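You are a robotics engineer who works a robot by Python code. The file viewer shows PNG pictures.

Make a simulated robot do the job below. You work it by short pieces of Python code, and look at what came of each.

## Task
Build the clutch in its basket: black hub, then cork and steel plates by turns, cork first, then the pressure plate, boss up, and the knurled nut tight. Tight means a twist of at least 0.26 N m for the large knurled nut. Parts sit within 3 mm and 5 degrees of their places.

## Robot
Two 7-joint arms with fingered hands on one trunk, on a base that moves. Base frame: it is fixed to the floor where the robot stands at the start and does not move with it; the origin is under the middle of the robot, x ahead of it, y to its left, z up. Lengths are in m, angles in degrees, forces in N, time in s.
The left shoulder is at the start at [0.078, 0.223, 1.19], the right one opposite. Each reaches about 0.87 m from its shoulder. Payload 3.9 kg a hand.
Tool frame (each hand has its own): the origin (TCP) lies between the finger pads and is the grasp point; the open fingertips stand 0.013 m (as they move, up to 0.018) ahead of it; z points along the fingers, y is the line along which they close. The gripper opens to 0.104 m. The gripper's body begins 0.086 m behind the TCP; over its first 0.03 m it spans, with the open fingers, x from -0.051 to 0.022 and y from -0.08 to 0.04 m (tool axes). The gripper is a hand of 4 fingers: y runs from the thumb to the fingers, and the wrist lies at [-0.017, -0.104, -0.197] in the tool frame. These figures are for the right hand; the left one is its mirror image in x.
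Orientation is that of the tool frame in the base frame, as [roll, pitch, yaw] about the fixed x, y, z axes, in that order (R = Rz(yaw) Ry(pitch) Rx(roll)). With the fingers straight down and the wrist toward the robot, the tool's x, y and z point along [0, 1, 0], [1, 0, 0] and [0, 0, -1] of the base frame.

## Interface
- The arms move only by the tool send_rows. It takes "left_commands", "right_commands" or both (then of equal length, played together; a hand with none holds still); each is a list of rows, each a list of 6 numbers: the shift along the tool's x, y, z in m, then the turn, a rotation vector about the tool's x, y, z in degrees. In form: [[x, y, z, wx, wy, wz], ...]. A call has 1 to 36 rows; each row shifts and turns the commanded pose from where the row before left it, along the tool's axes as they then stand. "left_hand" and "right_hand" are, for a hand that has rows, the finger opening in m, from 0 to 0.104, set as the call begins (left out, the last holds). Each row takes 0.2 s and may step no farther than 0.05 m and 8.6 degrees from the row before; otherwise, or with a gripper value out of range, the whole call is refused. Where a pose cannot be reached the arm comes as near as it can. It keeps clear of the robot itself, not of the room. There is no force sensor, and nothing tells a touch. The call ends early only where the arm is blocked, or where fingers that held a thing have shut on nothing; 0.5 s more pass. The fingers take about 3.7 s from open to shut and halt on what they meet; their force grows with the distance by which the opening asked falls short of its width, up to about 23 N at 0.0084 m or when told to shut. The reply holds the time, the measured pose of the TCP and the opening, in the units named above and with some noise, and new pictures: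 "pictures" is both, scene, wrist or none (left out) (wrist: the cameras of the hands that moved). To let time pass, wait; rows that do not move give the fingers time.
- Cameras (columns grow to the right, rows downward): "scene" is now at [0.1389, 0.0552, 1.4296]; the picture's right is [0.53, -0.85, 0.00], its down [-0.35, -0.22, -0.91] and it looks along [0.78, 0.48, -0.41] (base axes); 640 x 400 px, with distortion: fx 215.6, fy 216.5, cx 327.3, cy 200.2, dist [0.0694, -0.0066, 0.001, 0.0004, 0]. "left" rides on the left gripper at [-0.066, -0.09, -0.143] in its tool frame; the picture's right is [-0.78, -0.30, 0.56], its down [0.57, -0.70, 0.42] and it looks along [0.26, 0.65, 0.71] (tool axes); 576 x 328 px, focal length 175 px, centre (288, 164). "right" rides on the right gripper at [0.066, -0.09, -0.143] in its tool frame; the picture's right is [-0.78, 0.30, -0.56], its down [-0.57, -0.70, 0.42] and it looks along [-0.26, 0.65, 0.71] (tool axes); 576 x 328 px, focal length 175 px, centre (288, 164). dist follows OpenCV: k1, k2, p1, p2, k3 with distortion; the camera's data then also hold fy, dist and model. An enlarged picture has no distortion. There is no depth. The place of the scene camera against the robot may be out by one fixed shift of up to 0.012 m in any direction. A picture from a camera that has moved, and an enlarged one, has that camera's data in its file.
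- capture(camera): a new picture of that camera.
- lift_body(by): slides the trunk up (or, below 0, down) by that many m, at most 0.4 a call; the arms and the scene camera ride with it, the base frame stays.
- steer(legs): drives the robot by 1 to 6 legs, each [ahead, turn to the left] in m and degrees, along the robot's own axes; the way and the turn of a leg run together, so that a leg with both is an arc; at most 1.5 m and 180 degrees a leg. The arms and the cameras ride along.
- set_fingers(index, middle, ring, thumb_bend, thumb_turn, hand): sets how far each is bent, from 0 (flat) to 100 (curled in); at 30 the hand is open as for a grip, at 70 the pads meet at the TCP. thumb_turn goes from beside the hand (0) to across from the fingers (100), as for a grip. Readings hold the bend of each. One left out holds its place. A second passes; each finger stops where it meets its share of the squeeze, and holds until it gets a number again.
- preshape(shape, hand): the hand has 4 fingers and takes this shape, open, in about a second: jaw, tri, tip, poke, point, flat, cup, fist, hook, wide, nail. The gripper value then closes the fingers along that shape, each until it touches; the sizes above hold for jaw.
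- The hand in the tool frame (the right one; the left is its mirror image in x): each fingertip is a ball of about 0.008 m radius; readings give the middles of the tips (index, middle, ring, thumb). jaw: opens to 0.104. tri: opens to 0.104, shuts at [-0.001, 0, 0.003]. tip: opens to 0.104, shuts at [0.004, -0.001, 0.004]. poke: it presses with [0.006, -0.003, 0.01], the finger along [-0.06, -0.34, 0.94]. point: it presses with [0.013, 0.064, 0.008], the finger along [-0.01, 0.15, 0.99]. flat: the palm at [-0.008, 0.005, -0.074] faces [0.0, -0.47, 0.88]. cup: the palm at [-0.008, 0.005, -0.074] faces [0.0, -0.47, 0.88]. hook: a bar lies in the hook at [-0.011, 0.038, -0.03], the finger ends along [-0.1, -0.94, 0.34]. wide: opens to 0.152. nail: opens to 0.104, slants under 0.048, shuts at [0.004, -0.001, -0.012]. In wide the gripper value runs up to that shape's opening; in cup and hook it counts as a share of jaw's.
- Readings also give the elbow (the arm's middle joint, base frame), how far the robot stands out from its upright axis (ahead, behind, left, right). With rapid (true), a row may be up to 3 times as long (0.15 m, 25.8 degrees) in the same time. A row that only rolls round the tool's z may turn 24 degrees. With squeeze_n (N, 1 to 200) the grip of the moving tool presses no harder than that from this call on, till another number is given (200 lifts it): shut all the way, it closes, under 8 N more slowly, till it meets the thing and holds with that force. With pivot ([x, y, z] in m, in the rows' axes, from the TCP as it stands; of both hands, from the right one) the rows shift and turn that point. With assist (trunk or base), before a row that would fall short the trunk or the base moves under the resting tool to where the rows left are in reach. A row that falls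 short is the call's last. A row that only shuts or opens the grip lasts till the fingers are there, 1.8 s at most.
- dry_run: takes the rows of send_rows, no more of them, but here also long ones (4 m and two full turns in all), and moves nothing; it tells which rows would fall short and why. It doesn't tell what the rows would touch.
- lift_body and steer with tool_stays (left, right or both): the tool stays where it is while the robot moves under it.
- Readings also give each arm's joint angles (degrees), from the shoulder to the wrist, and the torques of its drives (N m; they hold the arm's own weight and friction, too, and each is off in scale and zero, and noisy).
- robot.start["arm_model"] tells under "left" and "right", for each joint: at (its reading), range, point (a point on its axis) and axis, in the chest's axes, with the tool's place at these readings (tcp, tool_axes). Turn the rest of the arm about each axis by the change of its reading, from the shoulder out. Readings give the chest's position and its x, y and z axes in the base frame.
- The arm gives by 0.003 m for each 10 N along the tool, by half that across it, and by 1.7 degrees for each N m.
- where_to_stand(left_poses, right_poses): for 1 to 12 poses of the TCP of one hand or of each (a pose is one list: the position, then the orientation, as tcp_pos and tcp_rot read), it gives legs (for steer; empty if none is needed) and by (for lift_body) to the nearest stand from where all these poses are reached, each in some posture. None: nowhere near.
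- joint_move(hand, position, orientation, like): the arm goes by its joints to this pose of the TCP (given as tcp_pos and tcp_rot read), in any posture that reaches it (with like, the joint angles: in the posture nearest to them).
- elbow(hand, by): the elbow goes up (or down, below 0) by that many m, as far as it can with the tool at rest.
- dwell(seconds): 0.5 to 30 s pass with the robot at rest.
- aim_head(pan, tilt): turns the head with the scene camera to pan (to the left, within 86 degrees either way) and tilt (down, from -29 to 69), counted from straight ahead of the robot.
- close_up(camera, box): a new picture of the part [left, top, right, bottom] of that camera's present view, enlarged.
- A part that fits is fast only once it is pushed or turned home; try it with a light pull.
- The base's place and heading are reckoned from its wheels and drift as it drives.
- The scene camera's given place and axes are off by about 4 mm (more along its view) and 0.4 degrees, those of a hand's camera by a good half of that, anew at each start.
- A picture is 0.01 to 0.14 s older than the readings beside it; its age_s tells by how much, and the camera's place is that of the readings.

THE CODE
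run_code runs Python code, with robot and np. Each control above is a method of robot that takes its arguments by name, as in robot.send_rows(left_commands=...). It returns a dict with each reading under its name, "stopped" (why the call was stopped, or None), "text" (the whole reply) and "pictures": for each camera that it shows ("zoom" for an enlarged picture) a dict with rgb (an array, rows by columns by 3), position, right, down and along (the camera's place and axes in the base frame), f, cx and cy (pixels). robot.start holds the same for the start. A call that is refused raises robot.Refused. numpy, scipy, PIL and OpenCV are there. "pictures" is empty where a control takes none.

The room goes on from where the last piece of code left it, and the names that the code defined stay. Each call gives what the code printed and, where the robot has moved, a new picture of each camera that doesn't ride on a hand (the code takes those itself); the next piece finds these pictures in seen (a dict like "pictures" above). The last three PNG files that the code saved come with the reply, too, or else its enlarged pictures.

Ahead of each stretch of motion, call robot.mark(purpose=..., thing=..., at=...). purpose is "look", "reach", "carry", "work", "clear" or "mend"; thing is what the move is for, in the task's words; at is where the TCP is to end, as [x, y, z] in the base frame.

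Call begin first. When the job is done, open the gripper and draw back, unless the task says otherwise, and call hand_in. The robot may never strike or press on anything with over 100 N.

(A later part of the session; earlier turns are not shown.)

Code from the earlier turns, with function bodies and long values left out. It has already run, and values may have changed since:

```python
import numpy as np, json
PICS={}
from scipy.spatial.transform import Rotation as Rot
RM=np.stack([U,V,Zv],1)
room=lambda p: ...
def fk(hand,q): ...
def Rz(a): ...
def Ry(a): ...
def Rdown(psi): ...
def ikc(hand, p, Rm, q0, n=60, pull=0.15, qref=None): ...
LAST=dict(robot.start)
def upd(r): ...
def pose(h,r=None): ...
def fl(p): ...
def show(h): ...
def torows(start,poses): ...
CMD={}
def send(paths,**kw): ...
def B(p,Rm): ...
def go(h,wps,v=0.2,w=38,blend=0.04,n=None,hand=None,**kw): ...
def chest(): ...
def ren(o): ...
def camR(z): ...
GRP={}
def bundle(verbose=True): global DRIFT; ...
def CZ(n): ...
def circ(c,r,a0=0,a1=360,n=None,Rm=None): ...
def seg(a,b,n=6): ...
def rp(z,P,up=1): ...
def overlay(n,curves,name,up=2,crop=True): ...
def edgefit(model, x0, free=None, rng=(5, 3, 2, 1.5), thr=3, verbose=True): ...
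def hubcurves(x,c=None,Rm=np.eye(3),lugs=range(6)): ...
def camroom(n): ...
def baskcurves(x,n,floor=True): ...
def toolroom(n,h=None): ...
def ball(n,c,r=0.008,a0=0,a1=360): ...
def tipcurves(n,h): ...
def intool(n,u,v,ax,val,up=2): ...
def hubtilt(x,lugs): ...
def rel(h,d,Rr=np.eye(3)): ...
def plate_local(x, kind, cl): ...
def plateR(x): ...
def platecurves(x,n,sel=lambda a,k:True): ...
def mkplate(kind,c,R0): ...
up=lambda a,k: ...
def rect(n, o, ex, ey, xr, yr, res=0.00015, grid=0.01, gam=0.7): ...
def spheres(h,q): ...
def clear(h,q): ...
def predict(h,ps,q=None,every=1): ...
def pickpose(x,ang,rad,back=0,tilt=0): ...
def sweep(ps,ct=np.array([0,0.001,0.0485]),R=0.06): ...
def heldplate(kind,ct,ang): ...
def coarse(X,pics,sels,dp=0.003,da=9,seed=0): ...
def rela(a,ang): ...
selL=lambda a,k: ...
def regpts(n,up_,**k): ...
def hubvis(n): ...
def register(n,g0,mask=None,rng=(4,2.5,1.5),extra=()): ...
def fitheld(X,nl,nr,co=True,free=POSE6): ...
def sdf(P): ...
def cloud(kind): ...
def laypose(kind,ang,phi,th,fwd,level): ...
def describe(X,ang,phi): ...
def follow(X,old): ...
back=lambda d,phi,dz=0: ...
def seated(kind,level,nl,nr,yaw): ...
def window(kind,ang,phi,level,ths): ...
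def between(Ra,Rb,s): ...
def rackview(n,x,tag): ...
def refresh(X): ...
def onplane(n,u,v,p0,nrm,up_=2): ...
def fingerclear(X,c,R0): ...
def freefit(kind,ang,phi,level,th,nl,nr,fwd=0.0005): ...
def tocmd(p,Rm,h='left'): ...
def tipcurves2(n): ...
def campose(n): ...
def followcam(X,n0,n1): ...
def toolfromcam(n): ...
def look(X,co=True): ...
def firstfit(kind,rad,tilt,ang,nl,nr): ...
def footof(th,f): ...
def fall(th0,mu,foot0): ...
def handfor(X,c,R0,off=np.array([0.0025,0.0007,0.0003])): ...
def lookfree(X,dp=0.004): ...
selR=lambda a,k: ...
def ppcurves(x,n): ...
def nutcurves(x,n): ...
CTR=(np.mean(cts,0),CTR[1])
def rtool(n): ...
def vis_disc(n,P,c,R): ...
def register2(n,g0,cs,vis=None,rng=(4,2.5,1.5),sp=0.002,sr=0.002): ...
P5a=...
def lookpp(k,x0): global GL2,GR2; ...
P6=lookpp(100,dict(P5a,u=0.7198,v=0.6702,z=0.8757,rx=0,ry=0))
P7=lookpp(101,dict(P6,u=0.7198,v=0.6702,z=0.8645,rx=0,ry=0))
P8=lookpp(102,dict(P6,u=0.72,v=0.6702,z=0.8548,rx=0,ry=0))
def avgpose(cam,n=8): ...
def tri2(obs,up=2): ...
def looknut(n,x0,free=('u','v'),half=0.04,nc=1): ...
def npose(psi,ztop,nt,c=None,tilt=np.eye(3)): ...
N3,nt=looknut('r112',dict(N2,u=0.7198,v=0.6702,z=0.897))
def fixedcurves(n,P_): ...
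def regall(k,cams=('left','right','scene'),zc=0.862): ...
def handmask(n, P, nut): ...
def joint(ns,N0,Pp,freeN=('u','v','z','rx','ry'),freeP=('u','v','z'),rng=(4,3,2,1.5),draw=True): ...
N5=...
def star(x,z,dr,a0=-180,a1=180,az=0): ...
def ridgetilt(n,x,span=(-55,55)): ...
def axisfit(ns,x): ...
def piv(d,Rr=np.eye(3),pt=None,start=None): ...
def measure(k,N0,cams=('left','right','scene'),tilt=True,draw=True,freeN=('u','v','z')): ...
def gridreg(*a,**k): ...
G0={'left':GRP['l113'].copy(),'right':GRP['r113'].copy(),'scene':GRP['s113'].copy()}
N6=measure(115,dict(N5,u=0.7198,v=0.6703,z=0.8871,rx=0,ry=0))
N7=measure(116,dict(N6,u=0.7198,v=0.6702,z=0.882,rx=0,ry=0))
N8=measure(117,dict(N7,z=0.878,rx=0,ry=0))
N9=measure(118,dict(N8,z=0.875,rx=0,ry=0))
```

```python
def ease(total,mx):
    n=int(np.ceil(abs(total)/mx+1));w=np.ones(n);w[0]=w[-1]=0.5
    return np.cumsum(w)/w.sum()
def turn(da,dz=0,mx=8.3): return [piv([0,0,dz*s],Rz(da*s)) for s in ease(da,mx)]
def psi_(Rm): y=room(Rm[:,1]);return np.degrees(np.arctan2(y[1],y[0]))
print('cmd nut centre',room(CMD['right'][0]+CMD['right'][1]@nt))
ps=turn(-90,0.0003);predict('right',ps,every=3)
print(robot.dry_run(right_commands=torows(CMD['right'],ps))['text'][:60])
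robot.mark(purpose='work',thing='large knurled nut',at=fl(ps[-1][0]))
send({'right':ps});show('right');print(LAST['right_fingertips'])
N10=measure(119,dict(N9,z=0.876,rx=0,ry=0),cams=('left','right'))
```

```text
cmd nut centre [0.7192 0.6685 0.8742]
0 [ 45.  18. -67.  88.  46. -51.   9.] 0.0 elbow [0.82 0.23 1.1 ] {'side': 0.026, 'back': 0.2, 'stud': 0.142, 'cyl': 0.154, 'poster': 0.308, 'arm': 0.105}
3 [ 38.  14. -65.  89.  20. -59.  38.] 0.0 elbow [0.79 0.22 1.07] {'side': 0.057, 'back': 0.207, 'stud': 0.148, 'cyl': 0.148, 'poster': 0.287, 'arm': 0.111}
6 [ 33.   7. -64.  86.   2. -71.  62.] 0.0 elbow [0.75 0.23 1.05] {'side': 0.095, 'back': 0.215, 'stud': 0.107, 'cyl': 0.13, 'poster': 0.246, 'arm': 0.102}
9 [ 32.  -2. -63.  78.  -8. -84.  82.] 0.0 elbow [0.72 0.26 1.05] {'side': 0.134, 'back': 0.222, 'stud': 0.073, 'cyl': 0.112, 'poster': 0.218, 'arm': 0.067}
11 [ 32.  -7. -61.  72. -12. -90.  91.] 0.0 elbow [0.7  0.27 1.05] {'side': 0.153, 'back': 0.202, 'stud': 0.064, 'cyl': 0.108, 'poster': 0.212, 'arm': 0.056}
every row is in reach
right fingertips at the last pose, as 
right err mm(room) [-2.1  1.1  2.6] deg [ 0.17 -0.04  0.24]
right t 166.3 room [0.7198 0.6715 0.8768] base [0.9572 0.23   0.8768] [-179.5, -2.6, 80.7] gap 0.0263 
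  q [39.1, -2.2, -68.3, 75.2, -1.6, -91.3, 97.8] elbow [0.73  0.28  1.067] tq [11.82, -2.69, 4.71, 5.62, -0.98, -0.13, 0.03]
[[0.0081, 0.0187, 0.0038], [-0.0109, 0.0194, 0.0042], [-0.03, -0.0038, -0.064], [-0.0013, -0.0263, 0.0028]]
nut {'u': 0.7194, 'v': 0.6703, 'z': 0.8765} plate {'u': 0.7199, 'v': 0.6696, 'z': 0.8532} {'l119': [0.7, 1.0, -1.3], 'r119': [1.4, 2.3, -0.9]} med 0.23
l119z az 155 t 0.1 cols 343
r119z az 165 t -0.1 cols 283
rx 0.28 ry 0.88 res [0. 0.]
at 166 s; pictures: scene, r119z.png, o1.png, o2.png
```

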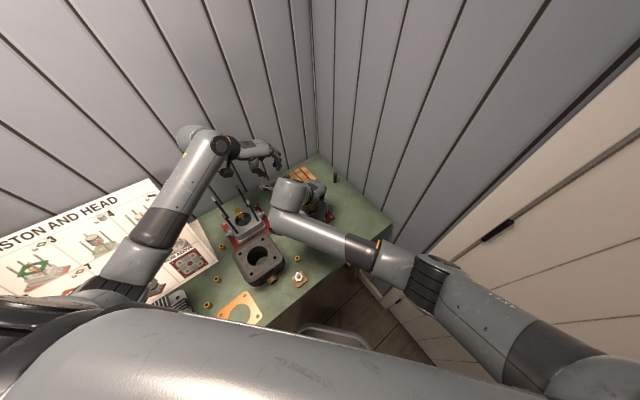

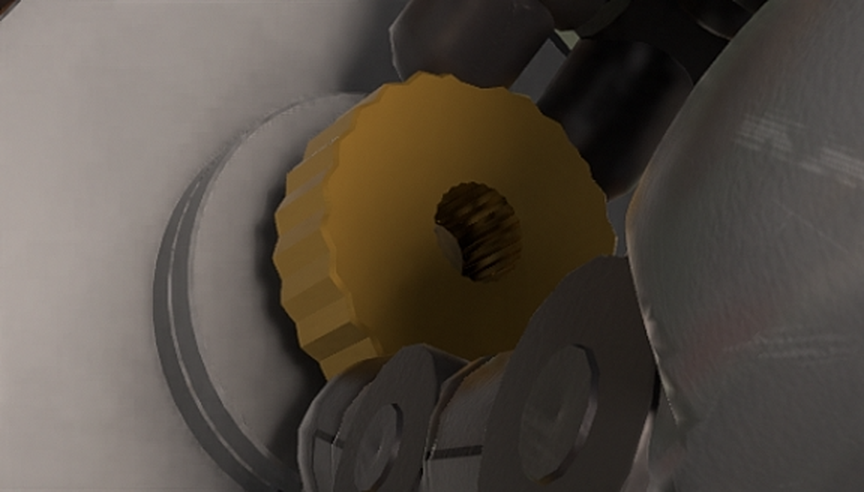

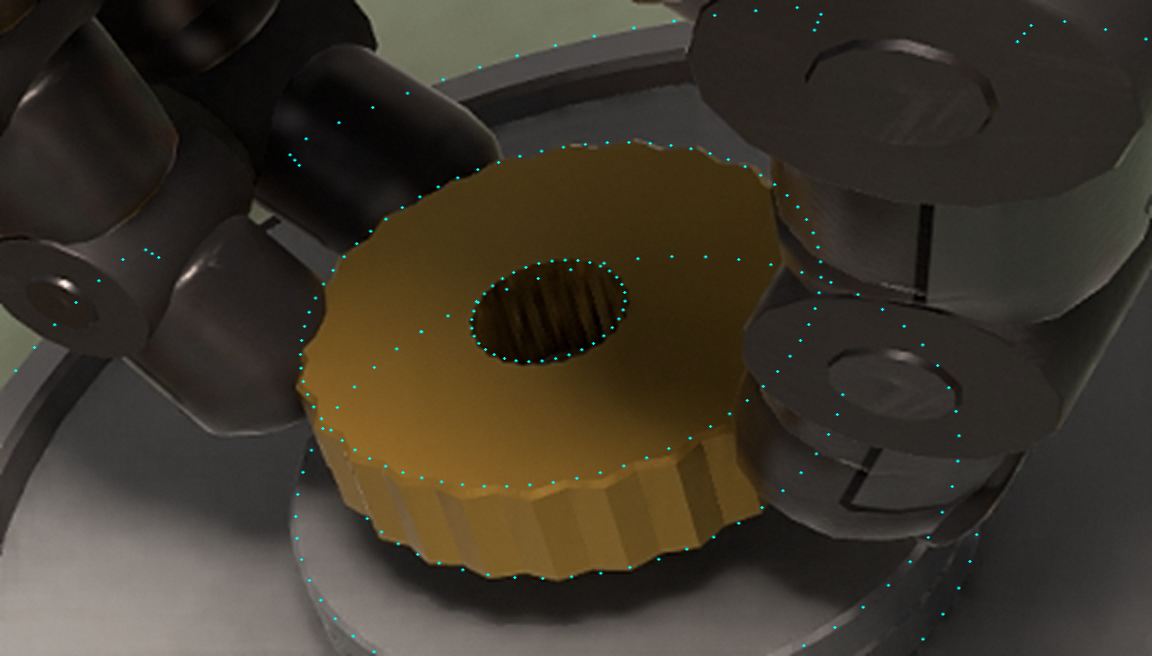

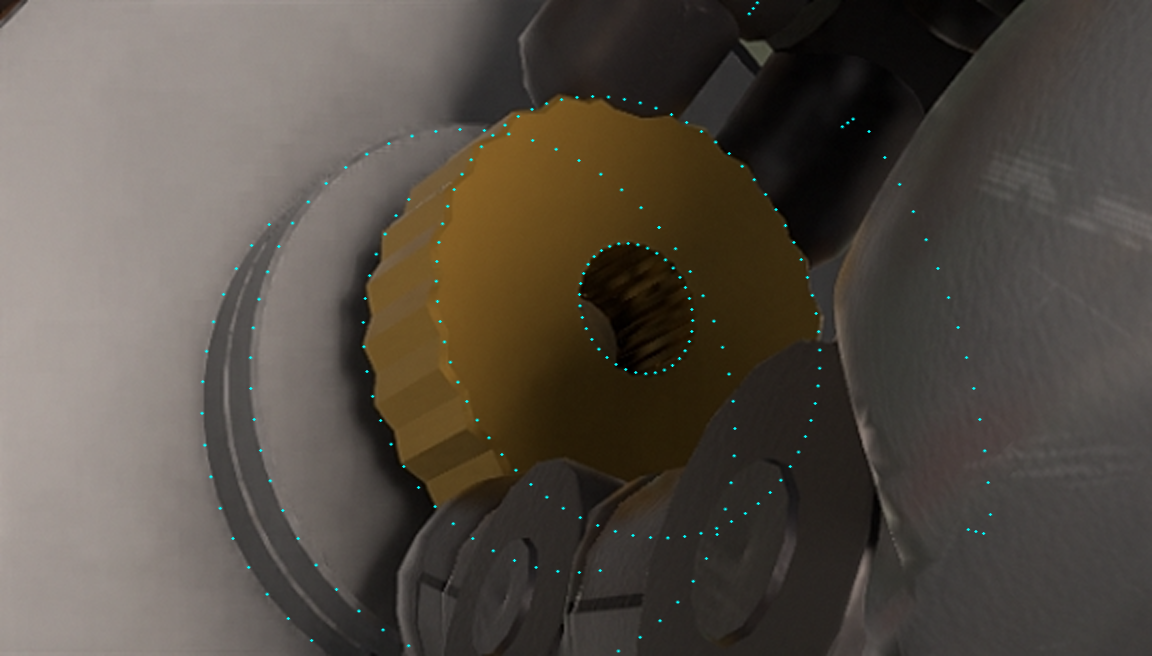

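```python
def realtool(n):
    z=PICS[n];g=GRP[z['grp']];Rc=camR(z);Rg=Rot.from_rotvec(g[3:]).as_matrix()
    return room(np.array(z['position'])+g[:3]+Rg@Rc@CTR[0]),RM.T@Rg@Rc@CTR[1]
for n,N in(('r60',P5a),('r100',P6),('r101',P7),('r102',P8),('r113',N5),('r115',N6),('r116',N7),('r117',N8),('r118',N9),('r119',N10)):
    p,R_=realtool(n);print(n,p,'part in tool',(R_.T@(np.array([N['u'],N['v'],N['z']])-p)*1000).round(1))
print(room(CMD['right'][0]))
```

```text
r60 [0.7218 0.672  0.8934] part in tool [ 1.  -1.6  1.7]
r100 [0.7212 0.6713 0.878 ] part in tool [ 1.2 -1.3  2.1]
r101 [0.7227 0.6713 0.8665] part in tool [ 1.5 -1.6  1.4]
r102 [0.7206 0.6706 0.8572] part in tool [ 0.5 -0.8  1.8]
r113 [0.7178 0.6736 0.8956] part in tool [-1.4 -2.4  1. ]
r115 [0.718  0.6723 0.8882] part in tool [-1.4 -2.3  1.1]
r116 [0.7176 0.6718 0.8825] part in tool [-1.5 -2.2  1.2]
r117 [0.7179 0.6719 0.879 ] part in tool [-1.6 -1.9  1.4]
r118 [0.7176 0.6717 0.8771] part in tool [-1.5 -2.3  0.7]
r119 [0.7216 0.6729 0.8772] part in tool [-1.7 -3.   0.6]
[0.7219 0.6704 0.8742]
at 166 s; pictures: none, as the robot has not moved
```

```python
def tpose(psi,z): return B([0.7192,0.6698,z],Rdown(psi))
def interp(a,b,ss): return [(a[0]+s*(b[0]-a[0]),a[1]@Rot.from_rotvec(s*Rot.from_matrix(a[1].T@b[1]).as_rotvec()).as_matrix()) for s in ss]
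send({'right':[rel('right',[0,0,0.002])]},right_hand=0.046);show('right');print(LAST['right_fingertips'])
if LAST['right_finger_gap']<0.04: send({'right':[CMD['right']]},right_hand=0.046)
send({'right':interp(CMD['right'],tpose(110,0.8763),ease(90,8.4))});show('right');print(LAST['right_fingertips'])
G0['right']=GRP['r113'].copy()
N11=measure(120,dict(N10,rx=0,ry=0))
p,R_=realtool('r120');print(p,(R_.T@(np.array([N11['u'],N11['v'],N11['z']])-p)*1000).round(1))
```

```text
right err mm(room) [-1.2  1.2  2. ] deg [ 0.02 -0.2  -0.06]
right t 166.9 room [0.7207 0.6716 0.8782] base [0.958  0.2296 0.8782] [-179.6, -2.4, 80.4] gap 0.0298 
  q [40.5, -1.4, -69.6, 75.5, 0.4, -91.7, 99.1] elbow [0.736 0.279 1.072] tq [13.0, -4.14, 5.29, 6.84, -1.23, 0.17, -0.01]
[[0.0089, 0.0202, 0.004], [-0.0115, 0.0199, 0.0036], [-0.03, -0.0038, -0.064], [-0.0011, -0.0291, 0.0035]]
right err mm(room) [0.2 1.2 1.6] deg [ 0.02 -0.2  -0.06]
right err mm(room) [-0.1  1.8  2.1] deg [ 0.13 -0.06  0.3 ]
right t 170.6 room [0.7191 0.6716 0.8784] base [0.9566 0.2304 0.8784] [179.9, 0.1, 170.8] gap 0.046 
  q [57.6, 24.7, -80.7, 90.2, 52.1, -40.8, 14.6] elbow [0.862 0.247 1.155] tq [15.9, 1.71, 8.79, 5.46, -0.71, 0.9, 0.04]
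[[0.0093, 0.0316, 0.0041], [-0.0116, 0.0301, 0.0035], [-0.0308, -0.0072, -0.0543], [-0.0003, -0.0323, 0.0031]]
nut {'u': 0.7198, 'v': 0.6701, 'z': 0.876} plate {'u': 0.72, 'v': 0.6695, 'z': 0.8531} {'l120': [1.3, 0.6, -0.4], 'r120': [1.1, -0.8, -1.6], 's120': [0.3, 0.4, -0.3]} med 0.27
l120z az 155 t -0.1 cols 400
r120z az -105 t -0.3 cols 424
s120z az -120 t 0.6 cols 424
rx -0.08 ry -0.13 res [-0.11 -0.45  0.44]
[0.7203 0.6703 0.8764] [ 0.6 -0.   0.3]
at 171 s; pictures: scene, o1.png, o2.png, o3.png
```

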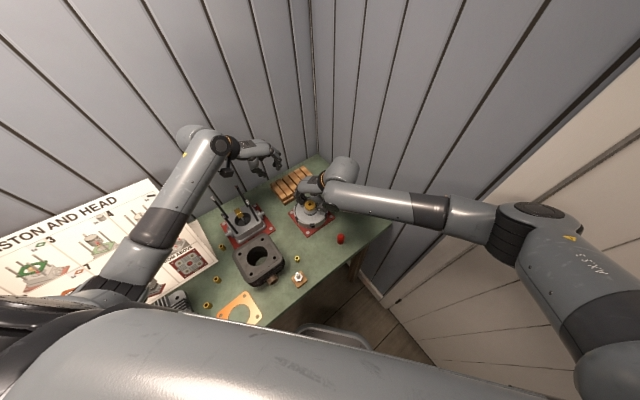

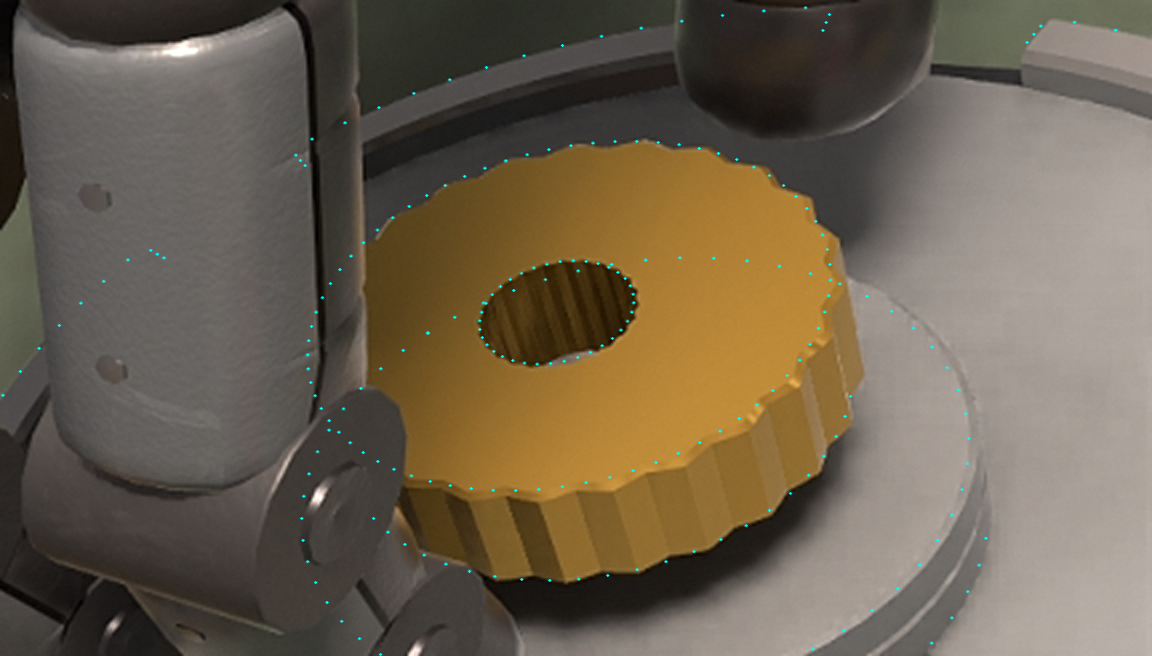

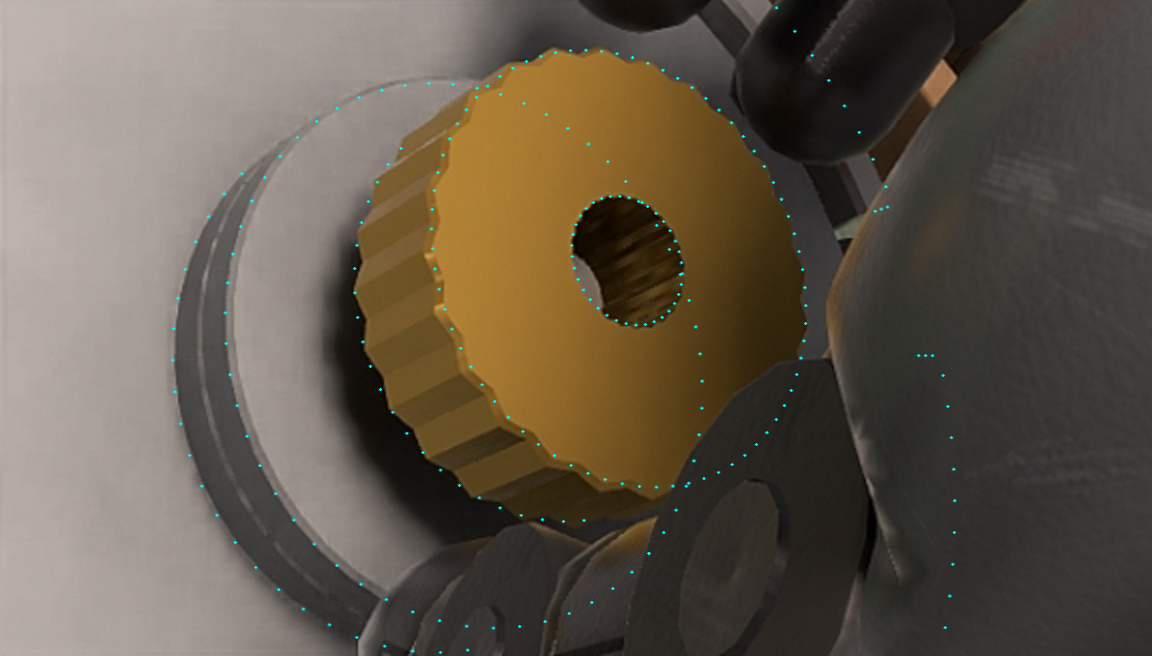

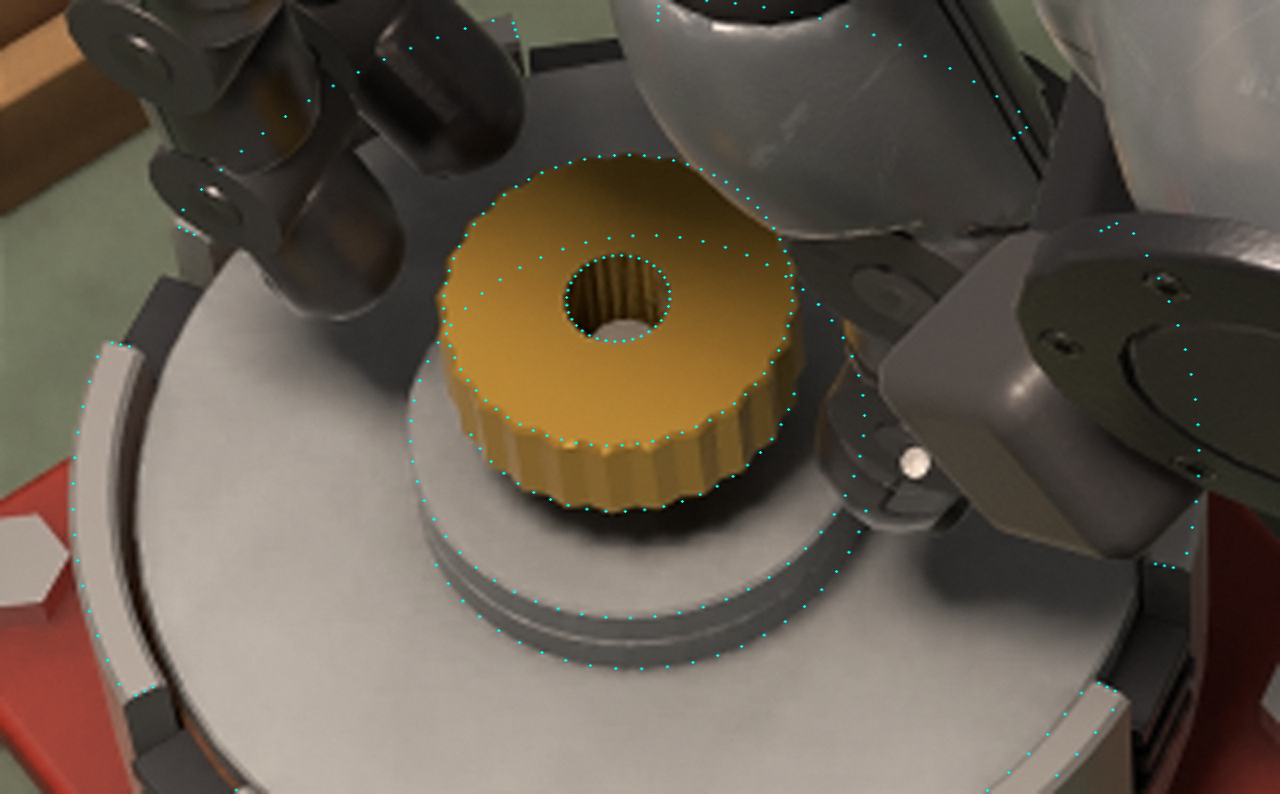

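```python
def swivel(pose_,q0,dp=np.zeros(3),dyaw=0):
    o,Rc=chest();Rb=Rz(dyaw);b=RM@[0.427,0.228,0];o=Rb@(o-b)+b+dp;Rc=Rb@Rc
    p,Rm=Rc.T@(pose_[0]-o),Rc.T@pose_[1];q,e,P=ikc('right',p,Rm,q0,n=25,pull=0);out=[(q,room(Rc@P[3]+o),e)];qs=q.copy()
    for sg in(1,-1):
        q=qs.copy();prev=None
        for i in range(22):
            t,R_,P,Ax=fk('right',q);J=np.vstack([np.cross(Ax,t-P).T,0.3*Ax.T]);nv=np.linalg.svd(J)[2][-1]
            nv*=np.sign(nv@prev) if prev is not None else sg*np.sign(nv[0]);prev=nv
            q,e,P=ikc('right',p,Rm,q+nv*6,n=4,pull=0)
            if e>0.002: break
            out.append((q,room(Rc@P[3]+o),e))
    return qs,sorted(out,key=lambda t:t[1][2])
qn=np.array(LAST['right_joint angles']);hd=RM@Rz(41)@[1,0,0.]
for name,dp,dy in(('now',np.zeros(3),0),('back4',-0.04*hd,0),('up8',np.array([0,0,0.08]),0),('turn-10',np.zeros(3),-10)):
    print(name)
    for seq in((110,130,150,170),(90,70,45,20,5)):
        q=qn
        for a in seq:
            q,out=swivel(tpose(a,0.873),q,dp,dy);m=max(out,key=lambda t:t[1][0])
            print('  ',a,'q',q.round(0),'max u',m[1].round(3),m[0].round(0),round(m[2],4))
```

```text
now
   110 q [ 57.  24. -81.  89.  52. -40.  15.] max u [0.875 0.281 1.228] [  75.   26. -101.   90.   55.  -25.   32.] 0.0
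   130 q [ 66.  23. -84.  83.  83. -38. -21.] max u [0.866 0.291 1.225] [ 74.  23. -94.  83.  92. -30. -21.] 0.0
   150 q [ 67.  16. -78.  70. 102. -52. -56.] max u [0.845 0.314 1.218] [ 74.  17. -88.  69. 113. -46. -59.] 0.0
   170 q [ 69.   6. -74.  52. 108. -68. -82.] max u [0.806 0.344 1.205] [ 73.   7. -81.  51. 117. -65. -83.] 0.0
   90 q [ 50.  22. -78.  91.  29. -50.  42.] max u [0.873 0.282 1.224] [  74.   25. -104.   92.   32.  -35.   69.] 0.0
   70 q [ 45.  16. -76.  90.  15. -63.  61.] max u [0.862 0.293 1.217] [  74.   22. -104.   93.   27.  -50.   91.] 0.0
   45 q [ 42.   7. -73.  84.   5. -79.  81.] max u [0.837 0.316 1.205] [  73.   15. -102.   89.   31.  -69.  110.] 0.0
   20 q [ 41.  -3. -70.  73.   0. -93.  98.] max u [0.803 0.346 1.205] [  75.    6. -102.   81.   43.  -83.  127.] 0.0
   5 q [ 42. -10. -67.  63.  -0. -99. 109.] max u [0.778 0.361 1.203] [  76.    0. -100.   74.   50.  -89.  137.] 0.0
back4
   110 q [ 61.  21. -81.  80.  61. -38.   6.] max u [0.834 0.268 1.227] [ 75.  22. -99.  81.  69. -25.  17.] 0.0
   130 q [ 66.  18. -80.  71.  91. -42. -33.] max u [0.82  0.281 1.218] [ 74.  18. -89.  70. 102. -35. -34.] 0.0
   150 q [ 68.   9. -73.  53. 104. -58. -66.] max u [0.787 0.311 1.21 ] [ 74.   9. -83.  52. 117. -53. -68.] 0.0
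   170 q [ 74. -12. -52.  16.  93. -78. -98.] max u [0.716 0.346 1.191] [ 74. -12. -52.  16.  93. -78. -98.] 0.0073
   90 q [ 54.  19. -77.  83.  36. -46.  37.] max u [0.835 0.263 1.219] [  74.   23. -101.   84.   40.  -32.   60.] 0.0
   70 q [ 49.  15. -75.  82.  20. -58.  58.] max u [0.826 0.272 1.212] [  73.   20. -102.   85.   31.  -46.   84.] 0.0
   45 q [ 46.   6. -72.  77.   9. -74.  79.] max u [0.802 0.294 1.202] [  73.   13. -100.   82.   33.  -65.  104.] 0.0
   20 q [ 47.  -4. -69.  65.   5. -88.  97.] max u [0.765 0.325 1.206] [  76.    4. -101.   73.   44.  -78.  122.] 0.0
   5 q [ 49. -12. -66.  54.   5. -93. 108.] max u [0.736 0.342 1.206] [  77.   -2. -101.   64.   52.  -84.  131.] 0.0
up8
   110 q [ 53.  17. -85.  76.  51. -32.  10.] max u [0.846 0.292 1.261] [  68.   18. -106.   76.   51.  -18.   31.] 0.0
   130 q [ 63.  15. -89.  68.  90. -32. -32.] max u [0.833 0.305 1.26 ] [ 68.  14. -96.  68.  98. -27. -33.] 0.0
   150 q [ 62.   6. -80.  51. 105. -50. -69.] max u [0.799 0.329 1.249] [ 66.   6. -87.  50. 114. -47. -71.] 0.0
   170 q [ 61.  -9. -59.  28.  91. -71. -95.] max u [0.708 0.375 1.25 ] [ 61.  -9. -59.  28.  91. -71. -95.] 0.0105
   90 q [ 45.  15. -80.  77.  24. -40.  40.] max u [0.844 0.292 1.259] [  68.   17. -110.   77.   24.  -27.   76.] 0.0
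   70 q [ 37.  10. -75.  75.   7. -52.  59.] max u [0.833 0.299 1.25 ] [  67.   14. -109.   78.   20.  -43.   94.] 0.0
   45 q [ 33.   1. -71.  68.  -6. -67.  79.] max u [0.807 0.322 1.247] [  68.    7. -110.   75.   27.  -61.  113.] 0.0
   20 q [ 33. -11. -67.  55. -11. -79.  98.] max u [0.767 0.349 1.245] [  69.   -2. -109.   66.   40.  -74.  129.] 0.0
   5 q [ 37. -19. -63.  43. -11. -84. 110.] max u [0.735 0.363 1.244] [  70.   -9. -109.   57.   50.  -79.  136.] 0.0
turn-10
   110 q [ 63.  10. -83.  78.  60. -40.   6.] max u [0.836 0.267 1.222] [  78.   11. -100.   79.   69.  -26.   17.] 0.0
   130 q [ 68.   6. -82.  68.  89. -43. -33.] max u [0.821 0.279 1.213] [ 76.   7. -91.  68. 101. -36. -34.] 0.0
   150 q [ 70.  -3. -75.  50. 102. -59. -66.] max u [0.784 0.31  1.207] [ 76.  -3. -84.  49. 115. -54. -68.] 0.0
   170 q [ 69. -16. -58.  30.  90. -78. -91.] max u [0.697 0.355 1.213] [ 69. -16. -58.  30.  90. -78. -91.] 0.0261
   90 q [ 55.   9. -81.  81.  35. -47.  35.] max u [0.837 0.262 1.215] [  76.   11. -103.   82.   41.  -33.   59.] 0.0
   70 q [ 50.   5. -79.  80.  18. -59.  57.] max u [0.827 0.27  1.208] [  76.    8. -103.   83.   32.  -47.   83.] 0.0
   45 q [ 46.  -4. -77.  74.   7. -74.  78.] max u [0.801 0.297 1.211] [  78.    1. -105.   79.   36.  -63.  106.] 0.0
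   20 q [ 46. -15. -75.  61.   2. -87.  96.] max u [0.762 0.321 1.2  ] [  77.   -8. -102.   69.   44.  -79.  121.] 0.0
   5 q [ 47. -23. -72.  49.   2. -92. 107.] max u [0.731 0.338 1.2  ] [  78.  -15. -102.   60.   52.  -84.  129.] 0.0
at 171 s; pictures: none, as the robot has not moved
```

```python
_chest=chest
print('now left',clear('left',LAST['left_joint angles']))
try:
    chest=lambda:(_chest()[0]-0.035*hd,_chest()[1])
    predict('left',[CMD['left']]*2)
    q=predict('right',[tpose(a,0.873) for a in range(110,151,5)],every=2)
    q=predict('right',[tpose(a,0.873) for a in range(150,9,-5)],q,every=4)
finally: chest=_chest
print({k:v for k,v in LAST.items() if 'base' in k or 'stands' in k or 'chest' in k or 'body' in k})
```

```text
now left {'side': 0.226, 'back': 0.032, 'stud': 0.068, 'cyl': 0.153, 'poster': 0.036, 'arm': 0.105}
0 [ 13.  36.  -4. 101.  61. -67. -29.] 0.0 elbow [0.27 0.61 1.07] {'side': 0.227, 'back': 0.03, 'stud': 0.066, 'cyl': 0.157, 'poster': 0.037, 'arm': 0.118}
1 [ 13.  36.  -4. 101.  61. -67. -29.] 0.0 elbow [0.27 0.61 1.07] {'side': 0.227, 'back': 0.03, 'stud': 0.066, 'cyl': 0.157, 'poster': 0.037, 'arm': 0.118}
0 [ 61.  22. -81.  81.  60. -39.   7.] 0.0 elbow [0.83 0.24 1.16] {'side': 0.022, 'back': 0.203, 'stud': 0.141, 'cyl': 0.152, 'poster': 0.307, 'arm': 0.101}
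2 [ 64.  21. -81.  78.  75. -38. -12.] 0.0 elbow [0.83 0.25 1.18] {'side': 0.022, 'back': 0.201, 'stud': 0.139, 'cyl': 0.151, 'poster': 0.305, 'arm': 0.099}
4 [ 65.  18. -78.  72.  88. -43. -31.] 0.0 elbow [0.82 0.27 1.18] {'side': 0.029, 'back': 0.2, 'stud': 0.137, 'cyl': 0.149, 'poster': 0.302, 'arm': 0.097}
6 [ 65.  15. -75.  65.  96. -50. -49.] 0.0 elbow [0.81 0.28 1.18] {'side': 0.041, 'back': 0.199, 'stud': 0.134, 'cyl': 0.147, 'poster': 0.3, 'arm': 0.095}
8 [ 67.  10. -72.  56. 101. -58. -64.] 0.0 elbow [0.79 0.3  1.18] {'side': 0.049, 'back': 0.198, 'stud': 0.132, 'cyl': 0.145, 'poster': 0.298, 'arm': 0.093}
0 [ 67.  10. -72.  56. 101. -58. -64.] 0.0 elbow [0.79 0.3  1.18] {'side': 0.049, 'back': 0.198, 'stud': 0.132, 'cyl': 0.145, 'poster': 0.298, 'arm': 0.093}
4 [ 66.  18. -79.  72.  89. -42. -31.] 0.0 elbow [0.82 0.27 1.18] {'side': 0.028, 'back': 0.2, 'stud': 0.137, 'cyl': 0.149, 'poster': 0.302, 'arm': 0.097}
8 [ 64.  22. -85.  82.  62. -35.  10.] 0.0 elbow [0.83 0.25 1.18] {'side': 0.016, 'back': 0.203, 'stud': 0.141, 'cyl': 0.152, 'poster': 0.307, 'arm': 0.101}
12 [ 57.  21. -82.  85.  36. -44.  42.] 0.0 elbow [0.82 0.23 1.15] {'side': 0.027, 'back': 0.207, 'stud': 0.145, 'cyl': 0.148, 'poster': 0.301, 'arm': 0.105}
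16 [ 52.  17. -79.  84.  21. -57.  63.] 0.0 elbow [0.8  0.24 1.12] {'side': 0.048, 'back': 0.212, 'stud': 0.126, 'cyl': 0.134, 'poster': 0.262, 'arm': 0.109}
20 [ 50.  10. -77.  80.  14. -71.  80.] 0.0 elbow [0.77 0.25 1.11] {'side': 0.076, 'back': 0.217, 'stud': 0.09, 'cyl': 0.12, 'poster': 0.229, 'arm': 0.087}
24 [ 49.   2. -75.  72.  11. -83.  94.] 0.0 elbow [0.74 0.27 1.1 ] {'side': 0.108, 'back': 0.216, 'stud': 0.062, 'cyl': 0.109, 'poster': 0.208, 'arm': 0.065}
28 [ 50.  -7. -72.  61.  10. -93. 108.] 0.0 elbow [0.7  0.3  1.11] {'side': 0.146, 'back': 0.179, 'stud': 0.054, 'cyl': 0.106, 'poster': 0.201, 'arm': 0.027}
{'stands out': [0.622, 0.244, 0.467, 0.336], 'chest position': [0.487, -0.0107, 1.2878], 'chest axes': [[0.9791, 0.2033, -0.0002], [-0.2033, 0.9791, -0.0001], [0.0002, 0.0001, 1.0]]}
at 171 s; pictures: none, as the robot has not moved
```

```python
robot.mark(purpose='reach',thing='large knurled nut',at=fl(tpose(150,0.876)[0]))
r=upd(robot.steer(legs=[[-0.035,0]],tool_stays='both'));print(r['stopped'],r['text'][-500:])
show('right');show('left')
for h in('left','right'): print(h,(room(pose(h)[0]-CMD[h][0])*1000).round(1),room(Rot.from_matrix(pose(h)[1]@CMD[h][1].T).as_rotvec(degrees=True)).round(2))
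N12=measure(121,dict(N11,rx=0,ry=0),tilt=False)
p,R_=realtool('r121');print(p,(R_.T@(np.array([N12['u'],N12['v'],N12['z']])-p)*1000).round(1))
```

```text
None .0072, -0.0543], [-0.0003, -0.0323, 0.0031]]
right_joint angles: [60.4, 21.9, -79.7, 82.3, 59.9, -39.3, 7.3]
right_joint torques: [17.02, 2.31, 8.59, 4.97, -0.67, 0.94, 0.04]
right_elbow: [0.8397, -0.195, 1.1618]
trunk travel left (down, up): [-0.741, 0.199]
robot x, y, heading: [0.4511, -0.0188, 11.8]
stands out: [0.658, 0.241, 0.462, 0.321]
chest position: [0.4544, -0.0157, 1.2874]
chest axes: [[0.9794, 0.2019, -0.001], [-0.2019, 0.9794, 0.0], [0.001, 0.0002, 1.0]]
head pan, tilt: [10.0, 55.0]
right t 172.1 room [0.7205 0.6698 0.8771] base [0.9569 0.2282 0.8771] [-180.0, -0.1, 170.5] gap 0.046 
  q [60.4, 21.9, -79.7, 82.3, 59.9, -39.3, 7.3] elbow [0.827 0.244 1.162] tq [17.02, 2.31, 8.59, 4.97, -0.67, 0.94, 0.04]
left t 172.1 room [0.6725 0.815  0.9557] base [0.9867 0.3782 0.9557] [170.5, 0.2, 60.7] gap 0.0302 
  q [12.6, 36.3, -3.7, 101.2, 60.1, -66.7, -27.9] elbow [0.27  0.606 1.068] tq [7.69, 5.94, 7.68, 8.36, -0.48, 0.81, 0.09]
left [2.5 0.  0.7] [-0.2  0.5  0.2]
right [1.3 0.  0.8] [-0.03  0.09  0.  ]
nut {'u': 0.7198, 'v': 0.6701, 'z': 0.876} plate {'u': 0.72, 'v': 0.6695, 'z': 0.8531} {'l121': [0.8, 1.8, -1.1], 'r121': [2.4, 0.3, -1.1], 's121': [0.1, 0.5, -0.0]} med 0.26
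[0.7216 0.6707 0.876 ] [ 1.9  0.  -0.1]
at 172 s; pictures: scene, o1.png, o2.png, o3.png
```

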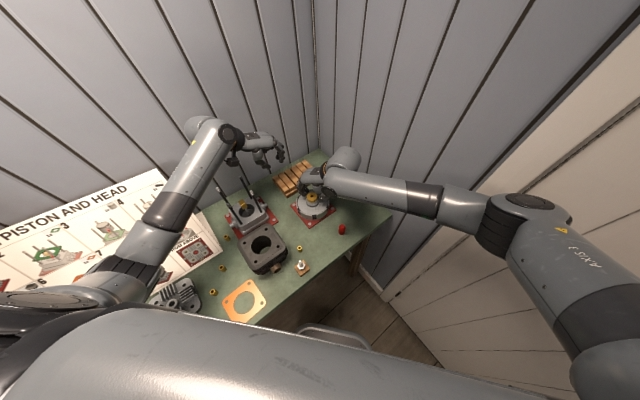

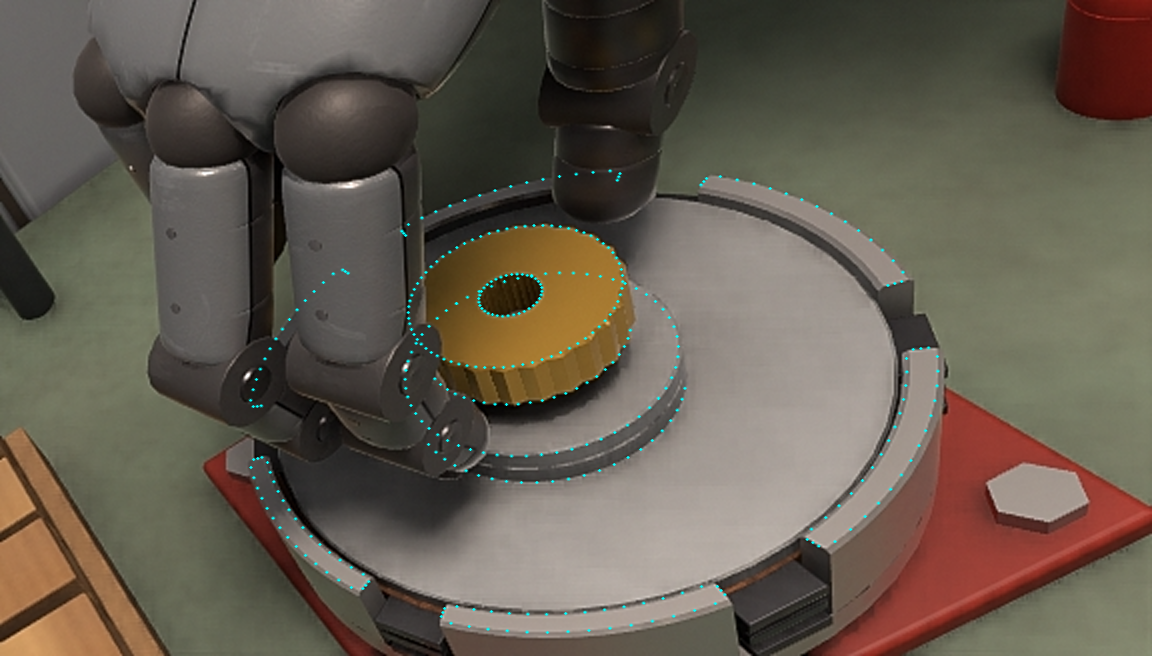

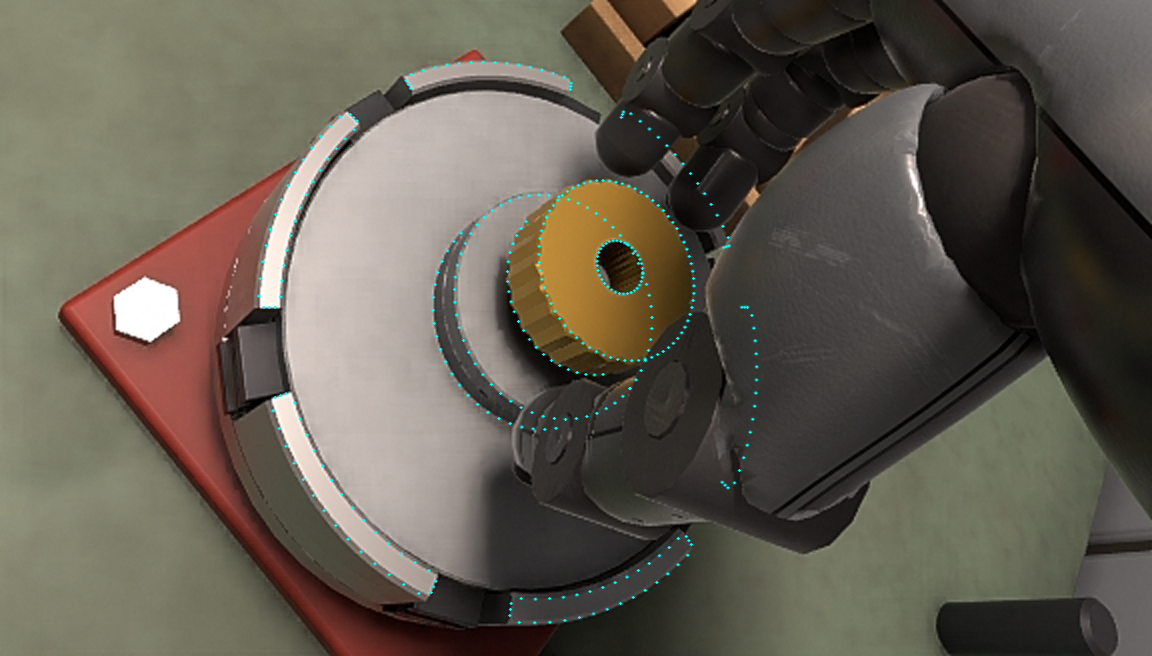

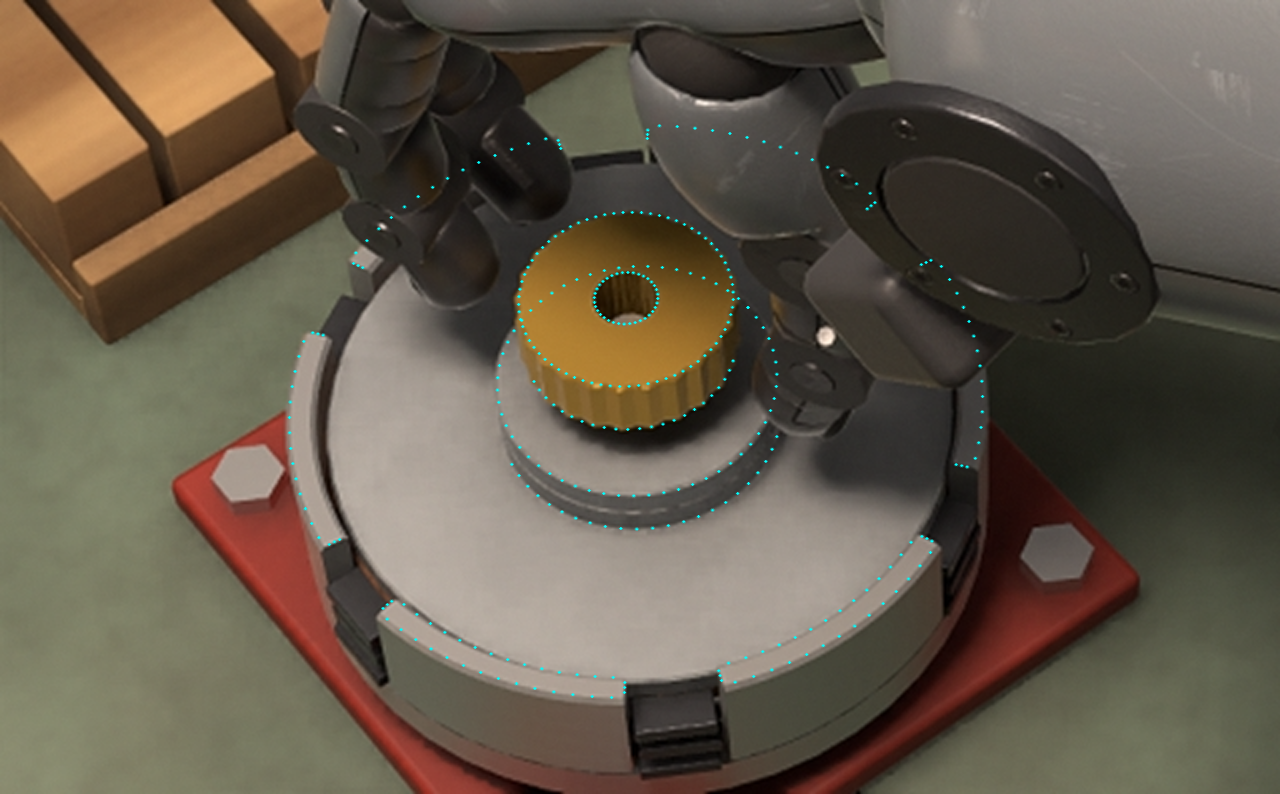

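```python
AX=np.array([0.7173,0.6697])
def tpose(psi,z): return B([AX[0],AX[1],z],Rdown(psi))
ps=interp(CMD['right'],tpose(150,0.876),ease(40,8.4));print(robot.dry_run(right_commands=torows(CMD['right'],ps+[tpose(a,0.872) for a in range(140,19,-10)]))['text'][:80])
send({'right':ps});show('right')
def where(k,N,cams=('left','right','scene'),draw=True):
    N=measure(k,N,cams=cams,tilt=False,draw=draw);p,R_=realtool('r%d'%k)
    print('real tcp',p,'nut in tool',(R_.T@(np.array([N['u'],N['v'],N['z']])-p)*1000).round(1));return N
for c in('left','right','scene'): G0[c]=GRP[c[0]+'121'].copy()
N13=where(122,N12)
```

```text
every row is in reach
right fingertips at the last pose, as now bent (base frame
right err mm(room) [-0.2  0.2  1.1] deg [ 0.17 -0.1  -0.1 ]
right t 173.5 room [0.7171 0.6699 0.8771] base [0.954  0.2299 0.8771] [-180.0, 0.2, -149.6] gap 0.046 
  q [65.7, 10.6, -70.4, 58.0, 99.2, -58.5, -62.2] elbow [0.792 0.294 1.182] tq [19.34, 1.84, 6.89, 4.12, 0.02, 0.49, 0.01]
nut {'u': 0.7198, 'v': 0.6704, 'z': 0.8755} plate {'u': 0.7199, 'v': 0.6696, 'z': 0.8531} {'l122': [-0.0, 0.9, -0.1], 'r122': [2.8, -1.5, -1.0], 's122': [0.1, 0.6, -0.0]} med 0.26
real tcp [0.7194 0.6696 0.8764] nut in tool [-0.9  0.1  0.9]
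at 174 s; pictures: scene, o1.png, o2.png, o3.png
```

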